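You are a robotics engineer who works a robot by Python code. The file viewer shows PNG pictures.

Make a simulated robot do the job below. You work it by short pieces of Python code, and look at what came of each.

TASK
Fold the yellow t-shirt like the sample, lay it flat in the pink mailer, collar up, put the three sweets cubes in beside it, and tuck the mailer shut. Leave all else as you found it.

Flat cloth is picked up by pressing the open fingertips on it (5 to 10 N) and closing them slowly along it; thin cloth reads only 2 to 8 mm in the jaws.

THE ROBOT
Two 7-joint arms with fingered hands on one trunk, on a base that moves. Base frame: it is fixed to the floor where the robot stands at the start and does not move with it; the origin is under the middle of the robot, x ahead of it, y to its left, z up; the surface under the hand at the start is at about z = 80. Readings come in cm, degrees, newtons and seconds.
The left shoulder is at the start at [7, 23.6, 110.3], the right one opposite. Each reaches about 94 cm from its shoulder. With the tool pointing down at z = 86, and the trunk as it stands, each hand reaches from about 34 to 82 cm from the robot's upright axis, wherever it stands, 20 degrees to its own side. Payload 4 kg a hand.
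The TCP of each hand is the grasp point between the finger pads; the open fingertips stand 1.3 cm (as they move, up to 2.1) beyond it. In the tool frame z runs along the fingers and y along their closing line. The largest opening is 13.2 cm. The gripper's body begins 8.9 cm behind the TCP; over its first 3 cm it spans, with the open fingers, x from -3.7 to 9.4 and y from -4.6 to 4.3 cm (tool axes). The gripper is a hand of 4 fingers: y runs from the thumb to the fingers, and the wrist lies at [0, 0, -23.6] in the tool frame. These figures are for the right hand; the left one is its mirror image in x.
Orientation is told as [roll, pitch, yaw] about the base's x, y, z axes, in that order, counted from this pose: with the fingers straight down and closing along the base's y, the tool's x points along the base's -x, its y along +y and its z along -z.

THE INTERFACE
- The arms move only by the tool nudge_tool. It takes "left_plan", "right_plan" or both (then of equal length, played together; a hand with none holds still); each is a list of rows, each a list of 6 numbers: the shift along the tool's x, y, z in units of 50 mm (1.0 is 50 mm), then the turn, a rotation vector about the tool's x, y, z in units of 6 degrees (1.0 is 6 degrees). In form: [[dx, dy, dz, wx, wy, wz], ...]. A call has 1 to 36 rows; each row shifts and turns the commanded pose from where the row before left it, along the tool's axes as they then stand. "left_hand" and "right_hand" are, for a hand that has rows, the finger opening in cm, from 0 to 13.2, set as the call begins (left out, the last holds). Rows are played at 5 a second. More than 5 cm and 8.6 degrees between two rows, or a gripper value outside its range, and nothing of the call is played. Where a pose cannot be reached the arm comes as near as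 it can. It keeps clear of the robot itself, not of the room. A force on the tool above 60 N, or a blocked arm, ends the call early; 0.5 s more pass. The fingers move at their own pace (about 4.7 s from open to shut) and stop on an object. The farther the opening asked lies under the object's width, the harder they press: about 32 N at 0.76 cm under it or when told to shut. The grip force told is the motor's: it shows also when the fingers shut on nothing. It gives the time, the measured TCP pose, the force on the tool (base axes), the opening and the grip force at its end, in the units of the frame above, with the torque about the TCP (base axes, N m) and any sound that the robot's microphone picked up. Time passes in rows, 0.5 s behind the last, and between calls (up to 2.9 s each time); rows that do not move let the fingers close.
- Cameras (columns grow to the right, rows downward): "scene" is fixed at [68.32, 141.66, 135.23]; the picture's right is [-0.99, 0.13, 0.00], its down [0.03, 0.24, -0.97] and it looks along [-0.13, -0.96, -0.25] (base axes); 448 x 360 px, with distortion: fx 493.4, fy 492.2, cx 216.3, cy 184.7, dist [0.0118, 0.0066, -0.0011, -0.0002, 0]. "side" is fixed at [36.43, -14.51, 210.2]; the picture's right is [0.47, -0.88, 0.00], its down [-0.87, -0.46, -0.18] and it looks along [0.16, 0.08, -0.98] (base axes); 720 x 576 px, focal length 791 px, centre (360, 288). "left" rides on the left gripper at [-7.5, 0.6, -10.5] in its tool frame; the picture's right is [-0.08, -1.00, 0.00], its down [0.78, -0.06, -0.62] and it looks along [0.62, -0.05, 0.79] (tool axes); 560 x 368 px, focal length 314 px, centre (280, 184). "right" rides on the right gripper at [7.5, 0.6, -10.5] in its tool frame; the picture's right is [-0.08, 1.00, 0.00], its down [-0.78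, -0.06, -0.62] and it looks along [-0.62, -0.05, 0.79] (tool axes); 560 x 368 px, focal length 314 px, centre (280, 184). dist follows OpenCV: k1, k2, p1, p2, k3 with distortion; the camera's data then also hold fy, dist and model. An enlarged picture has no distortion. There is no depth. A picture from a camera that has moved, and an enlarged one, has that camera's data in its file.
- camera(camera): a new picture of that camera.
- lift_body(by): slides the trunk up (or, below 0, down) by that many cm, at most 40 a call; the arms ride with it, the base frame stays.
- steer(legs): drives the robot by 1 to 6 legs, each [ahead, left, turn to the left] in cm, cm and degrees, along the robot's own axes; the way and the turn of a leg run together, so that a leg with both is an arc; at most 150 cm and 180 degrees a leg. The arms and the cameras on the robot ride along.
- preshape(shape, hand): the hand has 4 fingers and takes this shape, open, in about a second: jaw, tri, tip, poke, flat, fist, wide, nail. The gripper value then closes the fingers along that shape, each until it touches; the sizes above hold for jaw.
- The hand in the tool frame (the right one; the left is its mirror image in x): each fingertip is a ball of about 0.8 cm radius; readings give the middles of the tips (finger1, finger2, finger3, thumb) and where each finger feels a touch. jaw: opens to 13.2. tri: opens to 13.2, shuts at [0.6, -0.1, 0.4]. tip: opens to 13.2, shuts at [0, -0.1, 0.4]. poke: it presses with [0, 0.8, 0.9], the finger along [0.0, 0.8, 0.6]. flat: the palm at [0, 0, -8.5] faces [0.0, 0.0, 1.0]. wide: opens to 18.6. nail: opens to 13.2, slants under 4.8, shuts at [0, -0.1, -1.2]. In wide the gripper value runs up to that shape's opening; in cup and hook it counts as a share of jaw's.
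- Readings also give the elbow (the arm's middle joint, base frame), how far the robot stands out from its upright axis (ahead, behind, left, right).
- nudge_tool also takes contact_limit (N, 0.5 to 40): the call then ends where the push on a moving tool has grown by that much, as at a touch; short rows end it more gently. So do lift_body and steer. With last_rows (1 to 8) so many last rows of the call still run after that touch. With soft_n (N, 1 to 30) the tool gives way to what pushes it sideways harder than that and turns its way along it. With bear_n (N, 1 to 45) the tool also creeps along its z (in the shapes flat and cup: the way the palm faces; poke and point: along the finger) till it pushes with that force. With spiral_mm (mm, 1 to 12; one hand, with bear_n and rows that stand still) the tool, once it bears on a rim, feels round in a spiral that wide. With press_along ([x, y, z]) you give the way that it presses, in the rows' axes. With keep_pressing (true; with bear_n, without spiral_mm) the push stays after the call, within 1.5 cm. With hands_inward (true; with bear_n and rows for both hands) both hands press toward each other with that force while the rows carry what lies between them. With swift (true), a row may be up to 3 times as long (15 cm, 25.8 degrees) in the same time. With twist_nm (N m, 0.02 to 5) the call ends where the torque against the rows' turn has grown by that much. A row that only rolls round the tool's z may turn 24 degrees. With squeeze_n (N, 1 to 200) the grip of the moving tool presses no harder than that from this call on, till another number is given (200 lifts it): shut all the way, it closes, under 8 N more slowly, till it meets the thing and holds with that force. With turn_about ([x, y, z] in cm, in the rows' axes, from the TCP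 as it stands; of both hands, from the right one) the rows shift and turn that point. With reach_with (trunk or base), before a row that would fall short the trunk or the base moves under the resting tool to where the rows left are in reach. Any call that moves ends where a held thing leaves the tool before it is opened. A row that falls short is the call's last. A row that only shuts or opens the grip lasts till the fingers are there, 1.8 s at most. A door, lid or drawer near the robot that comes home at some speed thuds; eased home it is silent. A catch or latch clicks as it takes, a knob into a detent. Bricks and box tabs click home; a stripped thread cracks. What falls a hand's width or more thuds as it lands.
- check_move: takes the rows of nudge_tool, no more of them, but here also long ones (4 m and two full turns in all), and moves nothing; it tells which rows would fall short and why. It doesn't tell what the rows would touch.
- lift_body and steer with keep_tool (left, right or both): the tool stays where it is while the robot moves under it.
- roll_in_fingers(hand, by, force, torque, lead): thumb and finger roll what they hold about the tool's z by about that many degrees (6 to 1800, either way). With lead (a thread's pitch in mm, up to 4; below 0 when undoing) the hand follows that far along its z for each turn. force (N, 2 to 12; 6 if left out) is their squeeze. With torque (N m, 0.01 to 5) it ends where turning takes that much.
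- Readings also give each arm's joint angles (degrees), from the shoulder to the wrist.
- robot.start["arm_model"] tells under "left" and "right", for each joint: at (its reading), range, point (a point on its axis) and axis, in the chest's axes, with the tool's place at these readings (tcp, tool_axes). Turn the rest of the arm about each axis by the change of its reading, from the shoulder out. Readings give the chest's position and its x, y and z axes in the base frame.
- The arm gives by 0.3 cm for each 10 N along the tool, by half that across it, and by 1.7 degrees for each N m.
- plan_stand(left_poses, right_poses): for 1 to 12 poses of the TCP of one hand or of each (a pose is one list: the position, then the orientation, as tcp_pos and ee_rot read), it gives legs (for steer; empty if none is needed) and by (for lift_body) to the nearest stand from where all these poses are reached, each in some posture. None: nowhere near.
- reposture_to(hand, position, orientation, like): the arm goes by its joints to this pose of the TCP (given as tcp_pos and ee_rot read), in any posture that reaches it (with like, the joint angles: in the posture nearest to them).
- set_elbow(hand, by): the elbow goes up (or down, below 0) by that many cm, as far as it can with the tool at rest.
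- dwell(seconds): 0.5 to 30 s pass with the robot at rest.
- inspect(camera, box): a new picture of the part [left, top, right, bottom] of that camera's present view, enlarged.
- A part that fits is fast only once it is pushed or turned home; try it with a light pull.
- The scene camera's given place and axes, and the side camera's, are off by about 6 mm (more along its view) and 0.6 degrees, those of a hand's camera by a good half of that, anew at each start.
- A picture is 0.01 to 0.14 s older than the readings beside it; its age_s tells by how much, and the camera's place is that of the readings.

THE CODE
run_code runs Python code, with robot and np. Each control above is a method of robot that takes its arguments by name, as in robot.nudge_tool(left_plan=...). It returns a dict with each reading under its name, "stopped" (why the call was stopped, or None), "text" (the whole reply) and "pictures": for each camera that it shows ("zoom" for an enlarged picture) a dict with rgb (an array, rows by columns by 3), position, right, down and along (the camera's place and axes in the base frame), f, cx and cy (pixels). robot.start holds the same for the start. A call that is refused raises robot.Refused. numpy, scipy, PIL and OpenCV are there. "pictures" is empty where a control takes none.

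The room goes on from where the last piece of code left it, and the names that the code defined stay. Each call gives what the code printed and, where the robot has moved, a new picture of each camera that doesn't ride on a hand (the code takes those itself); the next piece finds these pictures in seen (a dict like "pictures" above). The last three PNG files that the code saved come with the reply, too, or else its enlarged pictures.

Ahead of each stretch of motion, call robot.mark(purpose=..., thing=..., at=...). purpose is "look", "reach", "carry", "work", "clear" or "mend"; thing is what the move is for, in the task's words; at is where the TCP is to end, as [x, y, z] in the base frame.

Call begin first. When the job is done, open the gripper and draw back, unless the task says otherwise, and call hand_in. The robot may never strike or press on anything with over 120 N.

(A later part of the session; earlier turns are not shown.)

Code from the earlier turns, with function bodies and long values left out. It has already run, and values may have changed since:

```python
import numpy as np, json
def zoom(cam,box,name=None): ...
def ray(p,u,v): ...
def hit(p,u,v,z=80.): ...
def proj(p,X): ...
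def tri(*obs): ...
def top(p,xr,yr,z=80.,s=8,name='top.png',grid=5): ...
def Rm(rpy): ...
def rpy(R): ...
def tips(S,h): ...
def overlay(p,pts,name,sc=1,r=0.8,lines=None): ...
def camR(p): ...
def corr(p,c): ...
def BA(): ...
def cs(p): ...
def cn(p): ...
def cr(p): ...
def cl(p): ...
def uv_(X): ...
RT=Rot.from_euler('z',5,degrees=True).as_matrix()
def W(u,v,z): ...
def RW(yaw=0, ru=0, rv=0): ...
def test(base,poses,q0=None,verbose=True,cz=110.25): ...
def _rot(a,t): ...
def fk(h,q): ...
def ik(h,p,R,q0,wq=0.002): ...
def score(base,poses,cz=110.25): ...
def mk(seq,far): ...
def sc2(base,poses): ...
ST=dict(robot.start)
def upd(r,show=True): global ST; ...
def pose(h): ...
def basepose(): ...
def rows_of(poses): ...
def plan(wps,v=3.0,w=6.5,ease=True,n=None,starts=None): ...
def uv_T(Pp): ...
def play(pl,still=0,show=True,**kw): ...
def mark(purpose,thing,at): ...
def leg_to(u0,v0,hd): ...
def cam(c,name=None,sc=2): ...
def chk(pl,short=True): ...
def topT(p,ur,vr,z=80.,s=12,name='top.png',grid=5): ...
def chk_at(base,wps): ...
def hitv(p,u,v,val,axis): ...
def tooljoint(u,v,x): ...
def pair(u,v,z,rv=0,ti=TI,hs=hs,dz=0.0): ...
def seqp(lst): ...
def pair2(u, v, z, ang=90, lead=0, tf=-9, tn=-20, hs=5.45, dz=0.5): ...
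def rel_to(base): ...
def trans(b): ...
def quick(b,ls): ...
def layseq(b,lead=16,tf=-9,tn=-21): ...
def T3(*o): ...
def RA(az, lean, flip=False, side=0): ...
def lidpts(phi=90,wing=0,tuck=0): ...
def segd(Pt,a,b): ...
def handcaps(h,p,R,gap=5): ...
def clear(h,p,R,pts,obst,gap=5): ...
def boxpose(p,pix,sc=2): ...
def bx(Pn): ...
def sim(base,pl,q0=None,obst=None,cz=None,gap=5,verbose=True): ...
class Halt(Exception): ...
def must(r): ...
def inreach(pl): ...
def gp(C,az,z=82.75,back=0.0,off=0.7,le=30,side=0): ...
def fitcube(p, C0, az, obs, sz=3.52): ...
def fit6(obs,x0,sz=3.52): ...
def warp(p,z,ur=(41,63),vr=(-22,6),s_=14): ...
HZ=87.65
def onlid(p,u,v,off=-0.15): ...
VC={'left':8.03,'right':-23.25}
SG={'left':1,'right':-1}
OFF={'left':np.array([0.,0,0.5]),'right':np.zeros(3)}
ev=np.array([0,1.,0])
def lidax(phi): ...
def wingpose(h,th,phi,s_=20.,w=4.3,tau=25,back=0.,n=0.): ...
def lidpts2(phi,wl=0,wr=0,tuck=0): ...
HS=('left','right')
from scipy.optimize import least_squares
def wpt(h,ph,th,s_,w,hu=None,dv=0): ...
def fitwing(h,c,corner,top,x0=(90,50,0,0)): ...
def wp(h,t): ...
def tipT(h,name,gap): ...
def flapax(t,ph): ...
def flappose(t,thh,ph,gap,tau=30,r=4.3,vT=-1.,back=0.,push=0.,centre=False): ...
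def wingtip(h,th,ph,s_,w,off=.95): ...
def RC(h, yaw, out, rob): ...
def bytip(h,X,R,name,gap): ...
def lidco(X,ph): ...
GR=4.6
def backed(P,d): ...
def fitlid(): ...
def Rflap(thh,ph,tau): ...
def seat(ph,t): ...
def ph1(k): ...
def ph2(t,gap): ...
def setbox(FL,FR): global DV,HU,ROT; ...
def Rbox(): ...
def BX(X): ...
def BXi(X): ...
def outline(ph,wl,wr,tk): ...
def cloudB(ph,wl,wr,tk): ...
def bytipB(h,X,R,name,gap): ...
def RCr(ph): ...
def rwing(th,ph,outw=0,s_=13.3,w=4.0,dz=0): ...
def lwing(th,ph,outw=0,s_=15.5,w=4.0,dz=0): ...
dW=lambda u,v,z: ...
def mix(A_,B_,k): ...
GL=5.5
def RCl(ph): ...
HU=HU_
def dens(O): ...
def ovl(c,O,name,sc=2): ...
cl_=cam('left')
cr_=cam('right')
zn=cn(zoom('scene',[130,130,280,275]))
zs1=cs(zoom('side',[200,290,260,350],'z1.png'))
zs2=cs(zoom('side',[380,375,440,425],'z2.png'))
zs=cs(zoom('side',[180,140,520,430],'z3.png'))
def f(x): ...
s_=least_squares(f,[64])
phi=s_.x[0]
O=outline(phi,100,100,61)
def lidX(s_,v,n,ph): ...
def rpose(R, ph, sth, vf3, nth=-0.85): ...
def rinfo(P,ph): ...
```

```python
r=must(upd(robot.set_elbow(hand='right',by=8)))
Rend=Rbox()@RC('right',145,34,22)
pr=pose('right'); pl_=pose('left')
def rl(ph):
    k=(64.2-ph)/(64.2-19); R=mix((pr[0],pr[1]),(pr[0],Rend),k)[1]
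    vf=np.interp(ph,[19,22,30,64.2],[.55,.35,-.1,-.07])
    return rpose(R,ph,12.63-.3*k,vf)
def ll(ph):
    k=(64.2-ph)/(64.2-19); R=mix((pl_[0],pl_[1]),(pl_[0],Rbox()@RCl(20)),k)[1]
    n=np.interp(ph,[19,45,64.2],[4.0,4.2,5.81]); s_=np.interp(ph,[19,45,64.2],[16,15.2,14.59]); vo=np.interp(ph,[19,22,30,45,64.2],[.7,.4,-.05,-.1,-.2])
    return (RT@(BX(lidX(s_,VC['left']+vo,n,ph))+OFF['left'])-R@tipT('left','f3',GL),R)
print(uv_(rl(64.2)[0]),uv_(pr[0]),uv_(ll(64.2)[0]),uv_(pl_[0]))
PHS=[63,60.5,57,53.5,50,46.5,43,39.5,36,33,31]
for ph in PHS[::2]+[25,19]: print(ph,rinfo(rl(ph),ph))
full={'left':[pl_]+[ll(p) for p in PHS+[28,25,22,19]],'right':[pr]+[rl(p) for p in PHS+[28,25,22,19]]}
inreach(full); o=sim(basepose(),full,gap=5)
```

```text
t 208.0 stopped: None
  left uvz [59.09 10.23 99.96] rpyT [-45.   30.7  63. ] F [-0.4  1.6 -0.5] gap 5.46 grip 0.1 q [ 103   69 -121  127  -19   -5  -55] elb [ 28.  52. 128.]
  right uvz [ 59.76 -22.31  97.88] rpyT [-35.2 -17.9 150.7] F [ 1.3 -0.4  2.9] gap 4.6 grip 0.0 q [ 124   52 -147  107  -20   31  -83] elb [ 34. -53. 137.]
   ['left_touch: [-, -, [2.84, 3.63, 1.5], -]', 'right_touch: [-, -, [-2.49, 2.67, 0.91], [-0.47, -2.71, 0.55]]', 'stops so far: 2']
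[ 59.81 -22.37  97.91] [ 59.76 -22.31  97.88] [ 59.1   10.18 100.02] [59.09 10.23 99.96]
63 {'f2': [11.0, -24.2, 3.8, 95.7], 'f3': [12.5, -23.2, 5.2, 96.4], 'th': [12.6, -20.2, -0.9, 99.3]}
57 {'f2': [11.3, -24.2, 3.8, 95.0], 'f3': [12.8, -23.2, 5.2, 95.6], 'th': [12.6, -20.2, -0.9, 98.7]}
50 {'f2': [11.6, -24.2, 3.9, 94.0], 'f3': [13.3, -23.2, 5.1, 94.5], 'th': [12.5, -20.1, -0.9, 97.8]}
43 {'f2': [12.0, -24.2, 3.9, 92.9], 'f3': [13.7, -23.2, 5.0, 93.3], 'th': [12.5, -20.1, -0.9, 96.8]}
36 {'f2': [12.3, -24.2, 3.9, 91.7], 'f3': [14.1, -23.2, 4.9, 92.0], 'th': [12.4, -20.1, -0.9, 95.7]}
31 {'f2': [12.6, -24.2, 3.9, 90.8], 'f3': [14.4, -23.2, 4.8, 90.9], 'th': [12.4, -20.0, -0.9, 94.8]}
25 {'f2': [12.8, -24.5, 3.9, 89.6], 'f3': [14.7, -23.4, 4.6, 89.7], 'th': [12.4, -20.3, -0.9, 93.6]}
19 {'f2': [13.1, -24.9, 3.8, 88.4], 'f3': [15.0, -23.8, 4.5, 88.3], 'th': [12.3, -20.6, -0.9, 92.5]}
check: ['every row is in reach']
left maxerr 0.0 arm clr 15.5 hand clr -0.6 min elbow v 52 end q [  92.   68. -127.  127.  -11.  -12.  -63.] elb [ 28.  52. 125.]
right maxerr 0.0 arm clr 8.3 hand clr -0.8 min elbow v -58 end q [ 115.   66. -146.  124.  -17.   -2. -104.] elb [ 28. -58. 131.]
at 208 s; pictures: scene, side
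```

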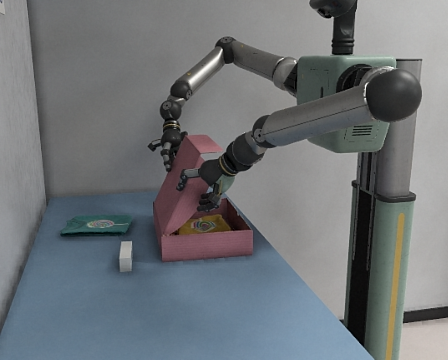

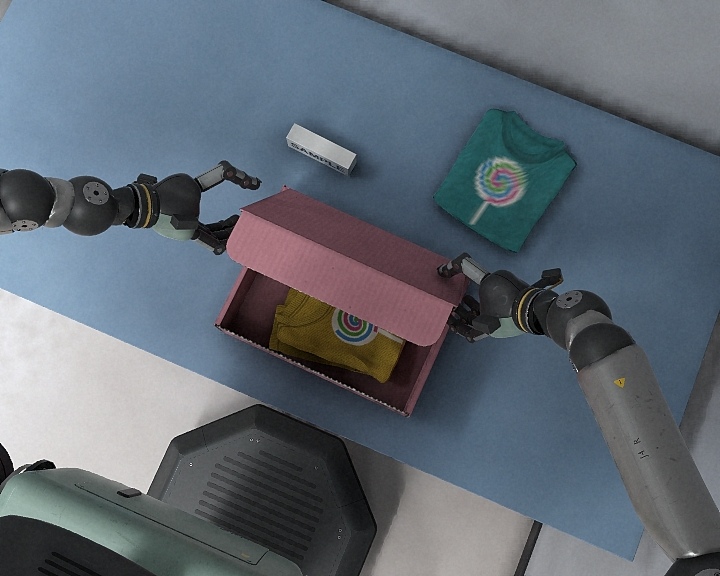

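```python
PHS=[63,60.5,57,53.5,50,46.5,43,40,37.5,36]
pl={'left':[pose('left')]+[ll(p) for p in PHS],'right':[pose('right')]+[rl(p) for p in PHS]}
r=must(play(pl,contact_limit=10))
cl_=cam('left'); cr_=cam('right'); O=outline(36,100,100,61)
ovl(cl_,O,'l.png'); ovl(cr_,O,'r.png')
zn=cn(zoom('scene',[140,150,270,275])); overlay(zn,[],'o_scene.png',sc=2.4,lines=O)
```

```text
t 211.2 stopped: None
  left uvz [55.73 10.37 95.07] rpyT [-42.3  30.4  65.5] F [ 0.5  1.3 -0.6] gap 5.38 grip 0.0 q [  97   70 -124  130  -16  -11  -59] elb [ 27.  52. 126.]
  right uvz [ 55.28 -22.24  94.03] rpyT [-38.3  -6.3 150.6] F [ 1.1 -1.9  3.2] gap 4.56 grip 0.0 q [ 111   67 -132  121  -30    8  -97] elb [ 28. -58. 130.]
   ['left_touch: [-, -, [2.8, 3.54, 1.46], -]', 'right_touch: [-, -, [-2.53, 2.76, 0.95], [-0.37, -2.67, 0.81]]', "left joints allow a turn about the tool's z of: [110.0, -230.0]", "right joints allow a turn about the tool's z of: [270.0, -70.0]", 'stops so far: 2']
at 211 s; pictures: scene, side, l.png, r.png, o_scene.png
```

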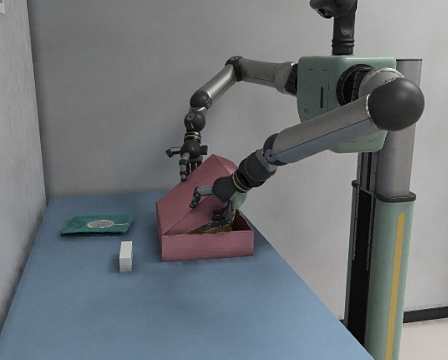

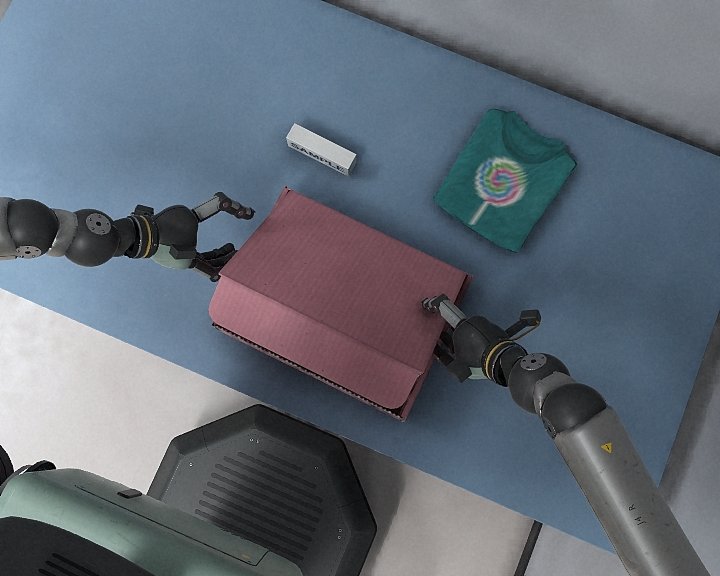

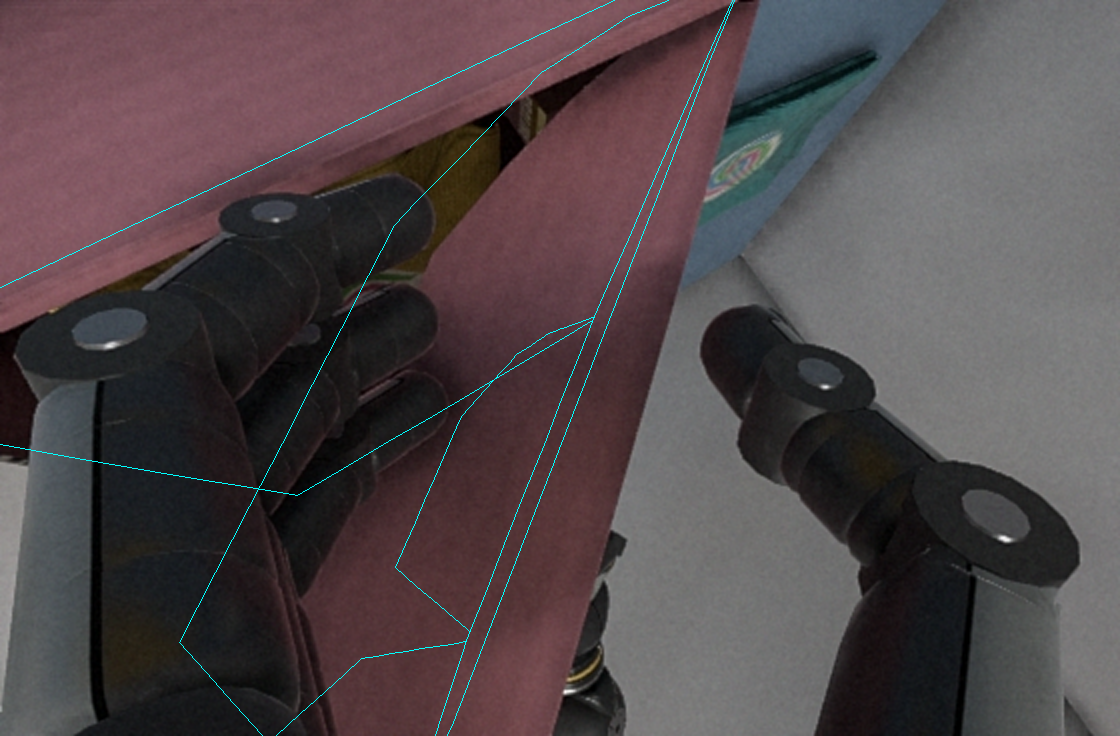

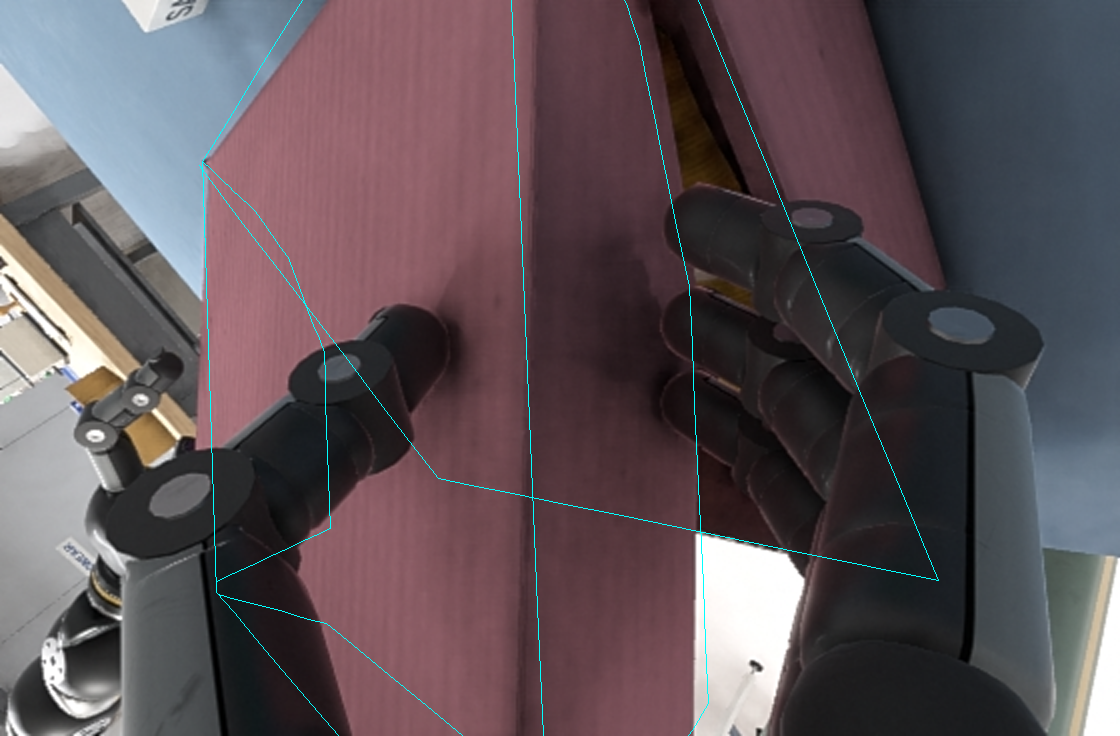

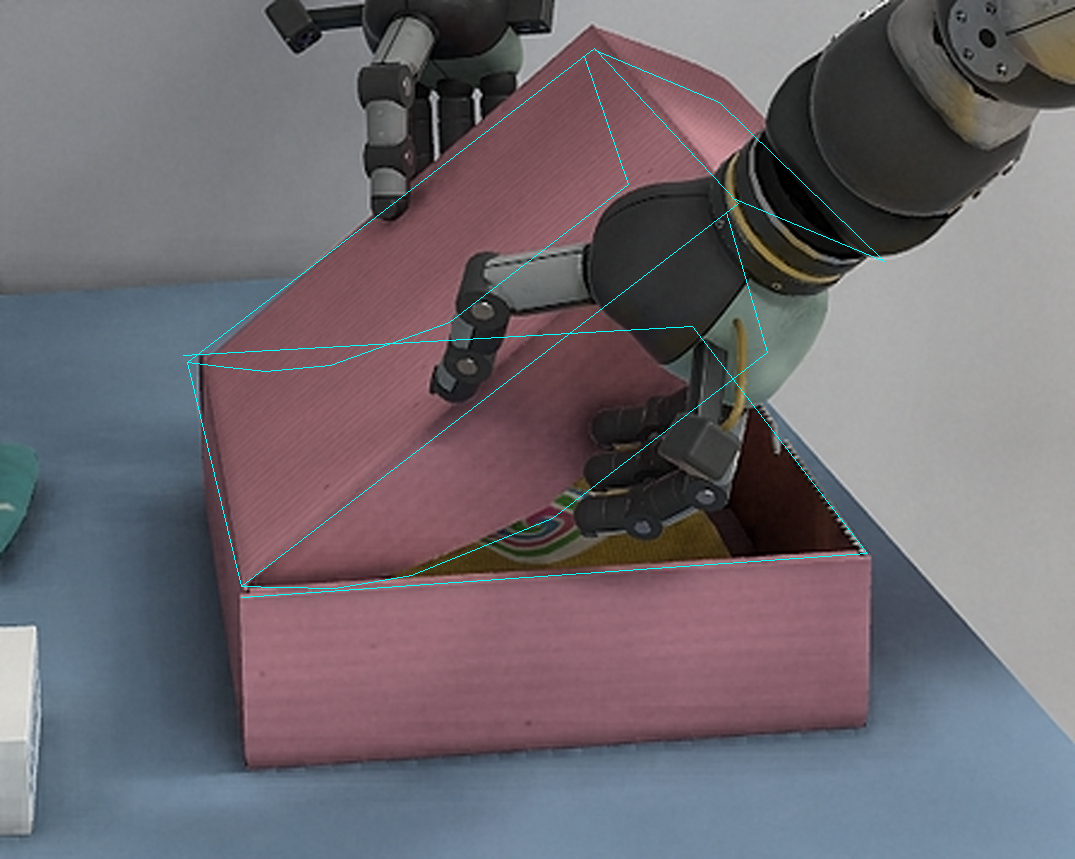

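```python
zs1=cs(zoom('side',[195,295,255,355],'z1.png')); zs2=cs(zoom('side',[375,380,435,430],'z2.png'))
zs=cs(zoom('side',[180,160,500,435],'z3.png'))
```

```text
at 211 s; pictures: z1.png, z2.png, z3.png
```

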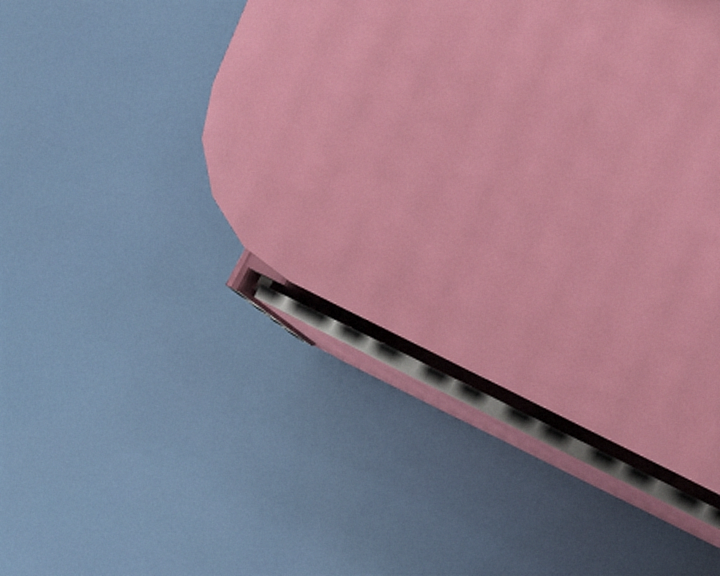

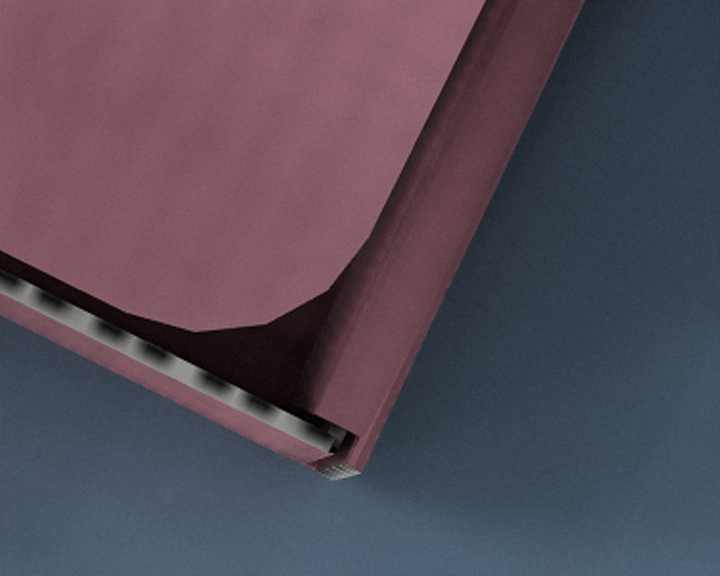

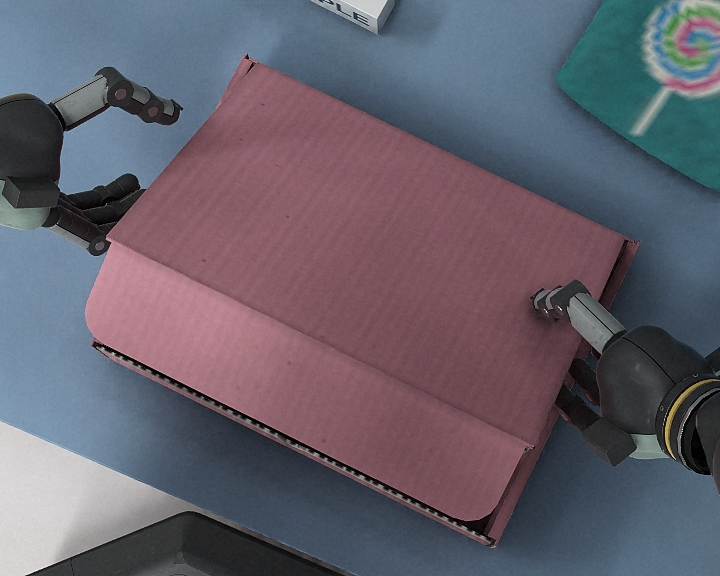

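```python
setbox(uv_(hit(zs1,227,286,87.62)),uv_(hit(zs2,360,474,87.62)))
print('back corners',uv_(hit(zs,246,55,87.62)),uv_(hit(zs,639,241,87.62)),BX([HU+.07,9.2,87.6]),BX([HU+.07,-24.55,87.6]))
def f(x):
    O=outline(x[0],100,100,61)
    return np.r_[proj(zs,O[2][1])-[107,237],proj(zs,O[2][2])-[534,449],proj(zn,O[2][2])-np.array([592,27])/2.4]
s_=least_squares(f,[40]); phi=s_.x[0]; print(phi,s_.fun.round(1))
for h in HS:
    for nm,T_ in zip(('f1','f2','f3','th'),uv_T(tips(ST,h))):
        c=lidco(BXi(T_-OFF[h]),phi); print(h,nm,'s %.2f  vout %.2f  n %.2f'%(c[0],SG[h]*(c[1]-VC[h]),c[2]))
O=outline(phi,100,100,61); overlay(zs,[],'o_side.png',sc=1.6,lines=O); overlay(zn,[],'o_scene.png',sc=2.4,lines=O)
zz=zoom('scene',[160,222,200,245],'z1.png')
```

```text
HU 66.23 DV -0.26 ROT -3.14 width 33.85
back corners [67.22  8.85 87.62] [ 65.48 -24.66  87.62] [67.22  8.91 87.6 ] [ 65.37 -24.79  87.6 ]
39.59940195989043 [-0.8  0.9 -1.5 -1.8  0.8 -1. ]
left f1 s 12.44  vout 3.39  n 5.90
left f2 s 13.77  vout 1.53  n 5.43
left f3 s 15.00  vout -0.37  n 4.90
left th s 12.07  vout 1.95  n -1.50
right f1 s 9.61  vout 2.09  n 2.96
right f2 s 11.35  vout 1.17  n 4.07
right f3 s 13.05  vout 0.17  n 5.20
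right th s 11.86  vout -3.15  n -0.62
at 211 s; pictures: o_side.png, o_scene.png, z1.png
```

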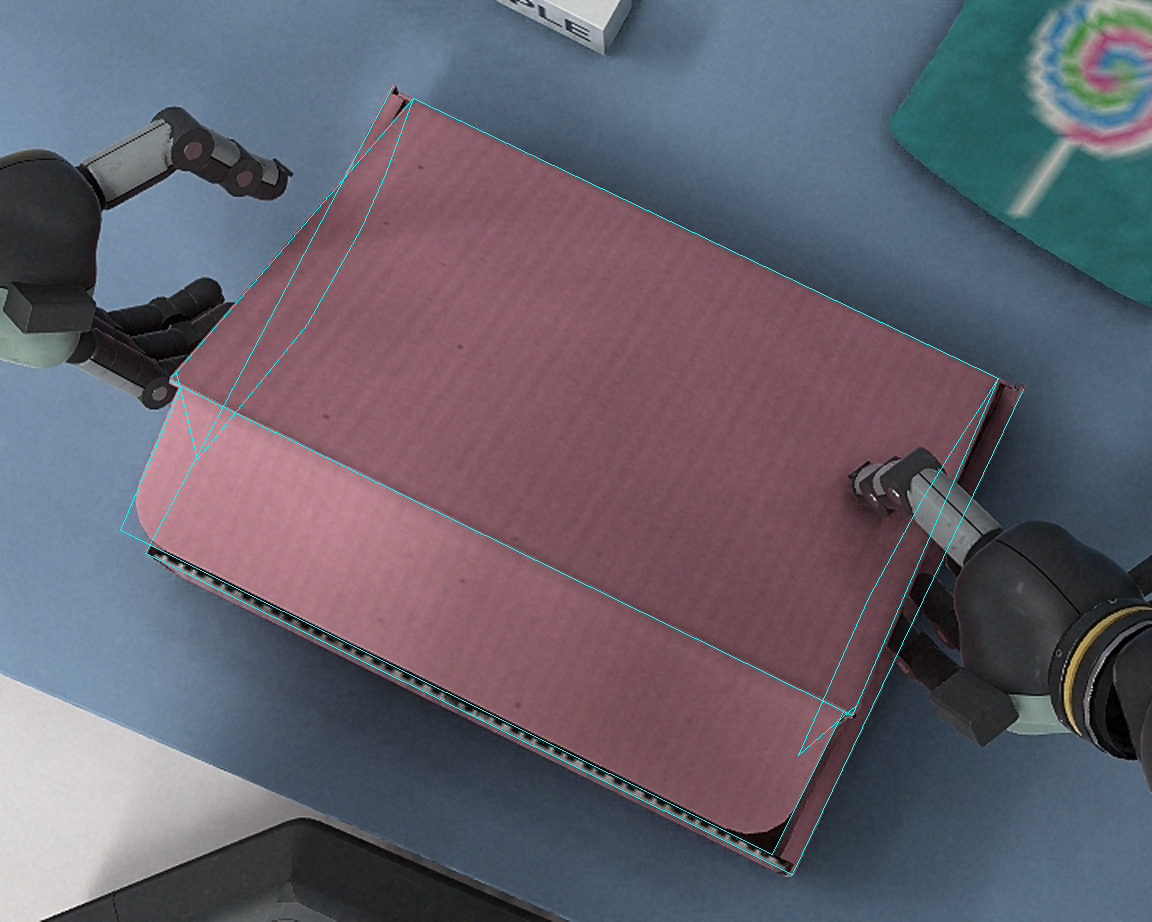

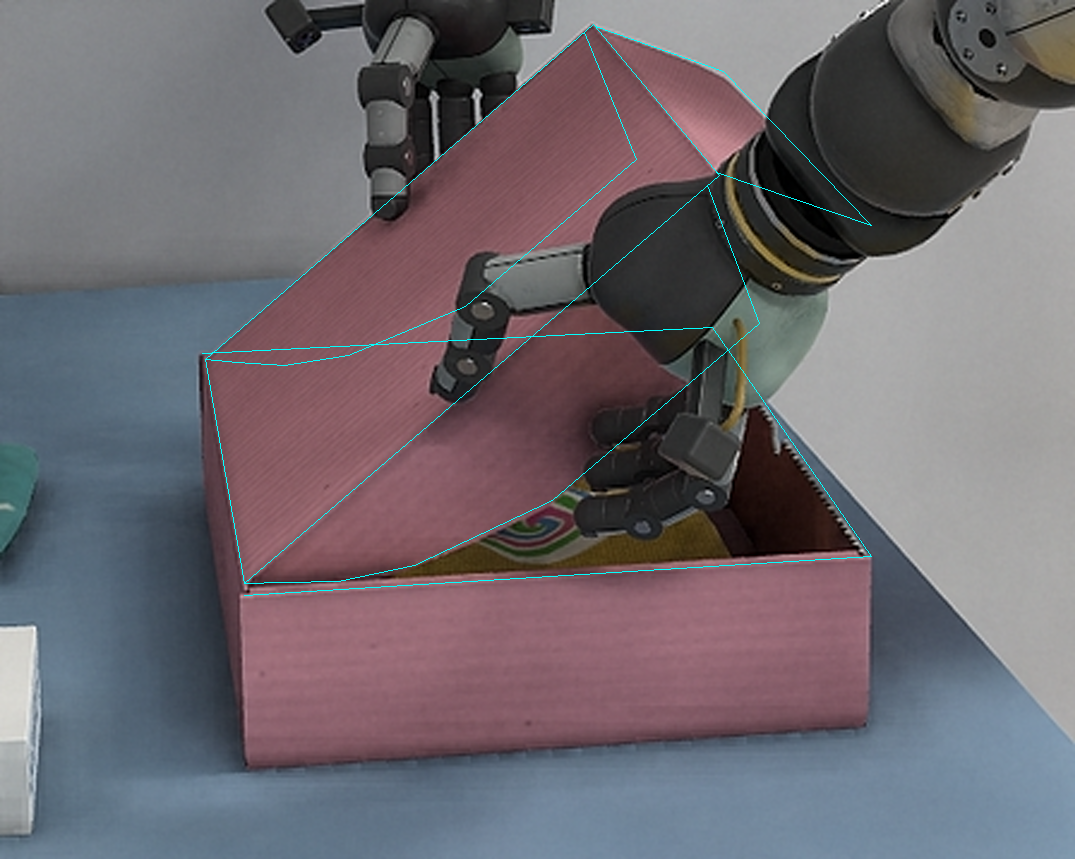

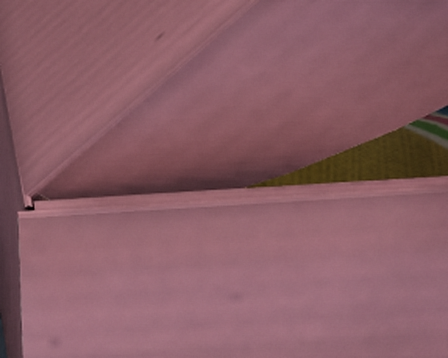

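```python
pr=pose('right'); pl_=pose('left'); PH1=phi
def rl(ph):
    k=(PH1-ph)/(PH1-19); R=mix((pr[0],pr[1]),(pr[0],Rbox()@RC('right',143,33,20)),k)[1]
    vf=np.interp(ph,[19,23,31,PH1],[.75,.6,.15,.17])
    return rpose(R,ph,11.86+.3*k,vf,nth=-.62)
def ll(ph):
    k=(PH1-ph)/(PH1-19); R=mix((pl_[0],pl_[1]),(pl_[0],Rbox()@RCl(20)),k)[1]
    n=np.interp(ph,[19,PH1],[4.3,4.9]); s_=np.interp(ph,[19,PH1],[16.5,15.0]); vo=np.interp(ph,[19,24,31,PH1],[1.6,.9,-.1,-.37])
    return (RT@(BX(lidX(s_,VC['left']+vo,n,ph))+OFF['left'])-R@tipT('left','f3',GL),R)
for ph in (35,27,21,19,18): print(ph,rinfo(rl(ph),ph))
VF=-13.0
def ltuck(t,ph,rob,r_=4.3,off=.95,out=8,gap=None):
    gap=gap or GL; es,en=lidax(ph); ef,nf=flapax(t,ph); X=np.array([HU,VF,HZ])+24.9*es+r_*ef-off*nf
    return bytipB('left',X,RC('left',90,out,rob),'f2',gap)
def linfo(P,ph,gap=None): return {k:lidco(BXi(uv_(P[0]+P[1]@tipT('left',k,gap or GL))-OFF['left']),ph).round(1).tolist() for k in('f1','f3','th')}
for t,rob in((61,10),(61,20),(80,25),(95,30),(107,35)):
    P=ltuck(t,19,rob,out=0); cloud=cloudB(19,92,92,t); print(t,rob,uv_(P[0]),linfo(P,19),[round(float(segd(cloud,a,b)-r_),1) for a,b,r_ in handcaps('left',P[0]-[0,0,.5],P[1],GL)])
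for base in((6.1,-3.3,.1),(1,-1,.1),(-1,0,.1)):
    print(base)
    pp={'right':[pr]+[rl(p) for p in(36,32,28,24,21,19)]}; sim(base,pp,gap=5)
    pp=plan({'left':[ll(25),(W(42,12,98),RC('left',90,20,25)),ltuck(61,19,15,off=3,out=0),ltuck(107,19,35,out=0),ltuck(100,12,30,out=0)]}); sim(base,pp,gap=5)
```

```text
35 {'f2': [11.8, -24.5, 4.1, 91.0], 'f3': [13.6, -23.4, 5.1, 91.2], 'th': [11.9, -20.2, -0.6, 95.0]}
27 {'f2': [12.6, -24.7, 4.1, 89.7], 'f3': [14.4, -23.6, 4.9, 89.9], 'th': [12.0, -20.5, -0.6, 93.7]}
21 {'f2': [13.2, -25.1, 4.0, 88.6], 'f3': [15.0, -23.9, 4.6, 88.7], 'th': [12.1, -20.9, -0.6, 92.6]}
19 {'f2': [13.3, -25.2, 4.0, 88.2], 'f3': [15.2, -24.0, 4.5, 88.3], 'th': [12.2, -21.0, -0.6, 92.2]}
18 {'f2': [13.4, -25.2, 4.0, 88.0], 'f3': [15.3, -24.0, 4.5, 88.1], 'th': [12.2, -21.0, -0.6, 92.0]}
61 10 [ 41.99 -11.94  95.17] {'f1': [27.8, -10.7, 3.3], 'f3': [27.8, -15.3, 3.3], 'th': [21.5, -13.0, -0.3]} [0.1, 2.3, 5.1, 0.0, 2.3, 5.1, 0.1, 2.3, 5.1, -0.2, 1.5, 4.5, 6.6, 9.6, 8.3, 10.6]
61 20 [ 41.75 -11.92  95.74] {'f1': [27.8, -10.7, 3.3], 'f3': [27.8, -15.3, 3.3], 'th': [22.2, -13.0, -1.3]} [0.1, 2.4, 5.3, 0.0, 2.3, 5.3, 0.1, 2.4, 5.3, 0.5, 2.4, 5.3, 7.4, 10.4, 9.0, 11.4]
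80 25 [ 42.51 -11.96  94.88] {'f1': [26.6, -10.7, 4.1], 'f3': [26.6, -15.3, 4.1], 'th': [21.4, -13.0, -1.0]} [0.1, 2.3, 5.0, 0.1, 2.3, 5.0, 0.1, 2.3, 5.0, 0.2, 2.0, 4.9, 6.3, 9.3, 8.0, 10.3]
95 30 [ 43.28 -12.01  94.49] {'f1': [25.5, -10.7, 4.4], 'f3': [25.5, -15.3, 4.4], 'th': [20.8, -13.0, -1.2]} [0.1, 2.1, 4.6, 0.1, 2.1, 4.6, 0.1, 2.1, 4.6, 0.3, 2.0, 4.8, 5.6, 8.6, 7.3, 9.6]
107 35 [ 43.94 -12.04  94.41] {'f1': [24.6, -10.7, 4.4], 'f3': [24.6, -15.3, 4.4], 'th': [20.4, -13.0, -1.5]} [0.1, 2.0, 4.3, 0.1, 2.0, 4.3, 0.1, 2.0, 4.3, 0.7, 2.3, 4.9, 5.2, 8.2, 6.8, 9.2]
(6.1, -3.3, 0.1)
right maxerr 0.0 arm clr 10.1 hand clr 5.3 min elbow v -59 end q [ 107.   70. -135.  126.  -26.   -4. -100.] elb [ 27. -59. 128.]
left maxerr 6.1 arm clr 16.9 hand clr 3.1 min elbow v 5 end q [ 105.  -19. -113.  118.  -79.  -21.   45.] elb [ 44.   6. 134.]
(1, -1, 0.1)
right maxerr 0.0 arm clr 10.1 hand clr 5.3 min elbow v -55 end q [ 107.   67. -133.  116.  -25.    4. -101.] elb [ 24. -55. 129.]
left maxerr 1.2 arm clr 16.9 hand clr 3.1 min elbow v 10 end q [ 100.  -15. -111.  107.  -80.  -23.   31.] elb [ 40.  11. 131.]
(-1, 0, 0.1)
right maxerr 0.0 arm clr 10.1 hand clr 5.3 min elbow v -54 end q [ 106.   65. -133.  112.  -25.    7. -101.] elb [ 22. -54. 129.]
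left maxerr 0.0 arm clr 16.9 hand clr 3.1 min elbow v 9 end q [ 110.  -19. -118.  105.  -66.  -16.   30.] elb [ 36.   9. 136.]
at 211 s; pictures: none, as the robot has not moved
```

```python
leg=leg_to(-1,0,0.1); print(leg)
r=upd(robot.steer(legs=[leg] if np.ndim(leg)==1 else leg,keep_tool='both')); must(r)
print(basepose())
zs=cs(zoom('side',[180,160,500,435])); zn=cn(zoom('scene',[140,150,270,275]))
O=outline(phi,100,100,61); T_=list(tips(ST,'left')-[0,0,.5])+list(tips(ST,'right'))
overlay(zs,T_,'o_side.png',sc=1.6,lines=O); overlay(zn,T_,'o_scene.png',sc=2.4,lines=O)
cr_=cam('right','r.png')
```

```text
[-7.131979865096828, 3.289860936882525, 0.0]
t 213.3 stopped: None
  left uvz [55.62 10.47 95.16] rpyT [-42.2  30.4  65.8] F [-1.   1.7  0.6] gap 5.42 grip 0.1 q [  96   58 -120  117  -15   -8  -53] elb [ 27.  51. 127.]
  right uvz [ 55.09 -22.28  93.9 ] rpyT [-38.1  -6.5 150.6] F [ 0.6 -2.3  2.6] gap 4.6 grip 0.0 q [ 108   61 -130  105  -29   18 -100] elb [ 24. -53. 131.]
   ['left_touch: [-, -, [2.8, 3.63, 1.51], -]', 'right_touch: [-, -, [-2.51, 2.48, 0.85], [-0.38, -2.73, 0.79]]', 'stops so far: 2']
(np.float64(-1.3), np.float64(-0.3), 0.1)
at 213 s; pictures: scene, side, o_side.png, o_scene.png, r.png
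```

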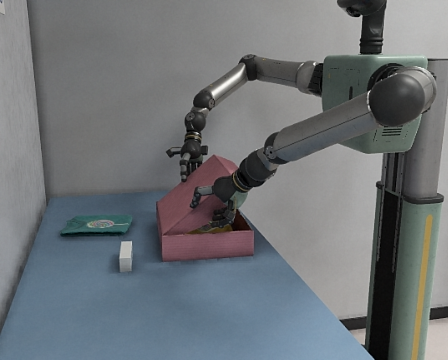

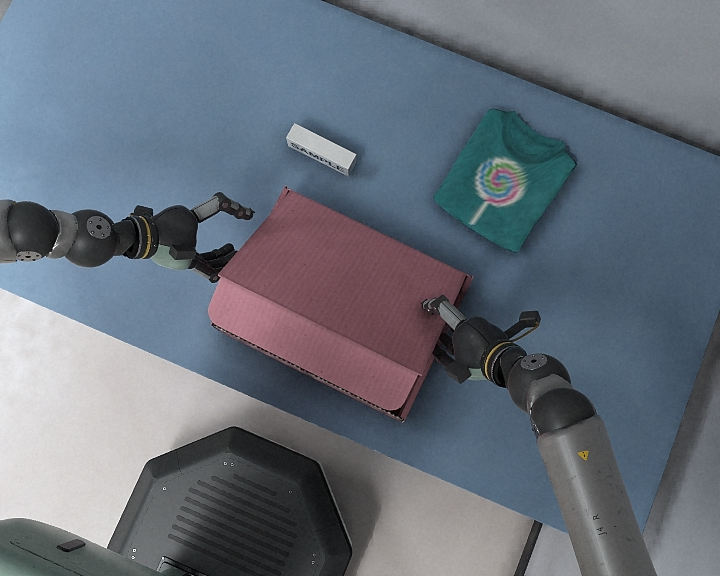

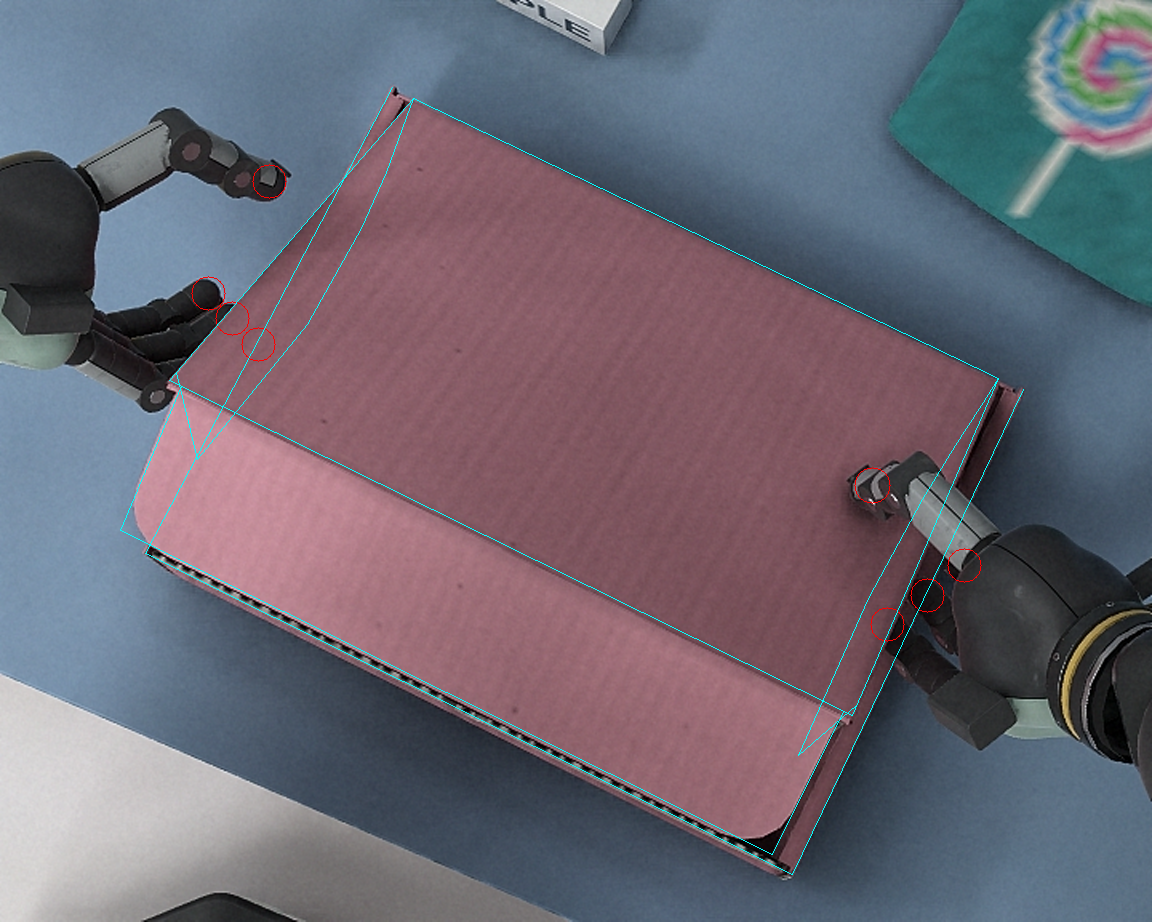

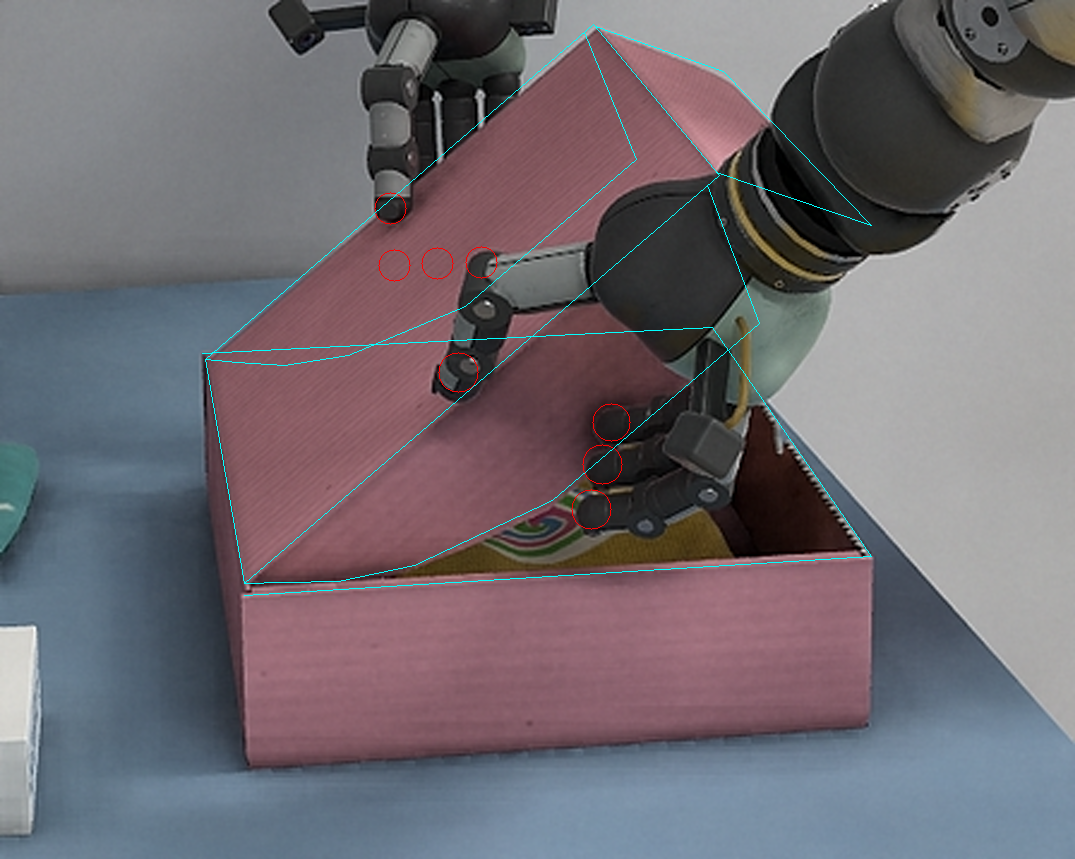

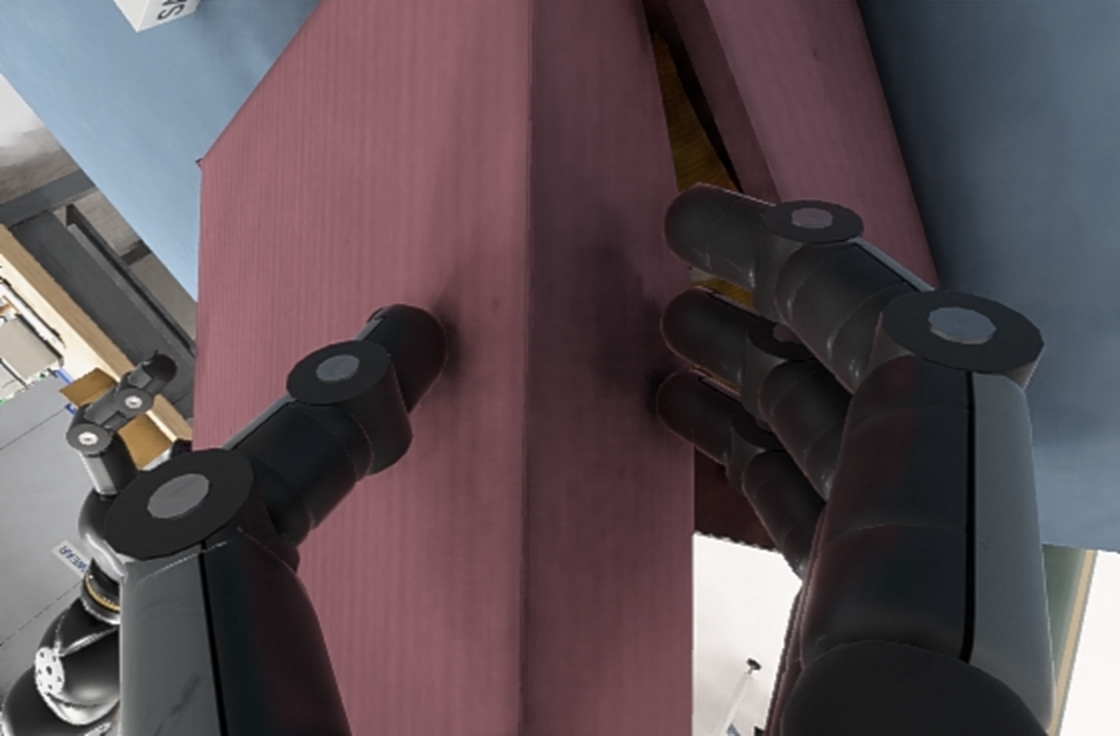

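```python
HU-=.08; ROT=-3.25; phi=39.2
pr=pose('right'); pl_=pose('left'); PH1=phi
print(uv_(rl(PH1)[0]),uv_(pr[0]),uv_(ll(PH1)[0]),uv_(pl_[0]))
PHS=[38.2,36,33,30,27.5,25,23,22]
pl={'left':[pl_]+[ll(p) for p in PHS],'right':[pr]+[rl(p) for p in PHS]}
inreach(pl)
r=must(play(pl,contact_limit=10))
cl_=cam('left'); cr_=cam('right'); O=outline(22,92,92,61)
ovl(cl_,O,'l.png'); ovl(cr_,O,'r.png')
zn=cn(zoom('scene',[140,150,270,275])); overlay(zn,list(tips(ST,'right')),'o_scene.png',sc=2.4,lines=O)
```

```text
[ 55.1  -22.29  93.94] [ 55.09 -22.28  93.9 ] [55.79 10.34 95.02] [55.62 10.47 95.16]
check: ['every row is in reach']
t 215.8 stopped: None
  left uvz [53.93 11.84 91.27] rpyT [-40.5  30.   65.5] F [0.2 0.1 0.5] gap 5.5 grip 0.0 q [  92   59 -122  117  -12   -8  -58] elb [ 26.  52. 126.]
  right uvz [ 52.96 -22.72  91.13] rpyT [-38.2  -2.7 147.4] F [1.7 1.3 3. ] gap 4.64 grip 0.1 q [ 102   67 -125  112  -29    8 -103] elb [ 22. -55. 128.]
   ['right_touch: [-, -, [-2.57, 2.56, 0.91], [-0.17, -2.8, 0.82]]', "left joints allow a turn about the tool's z of: [120.0, -230.0]", "right joints allow a turn about the tool's z of: [280.0, -70.0]", 'stops so far: 2']
at 216 s; pictures: scene, side, l.png, r.png, o_scene.png
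```

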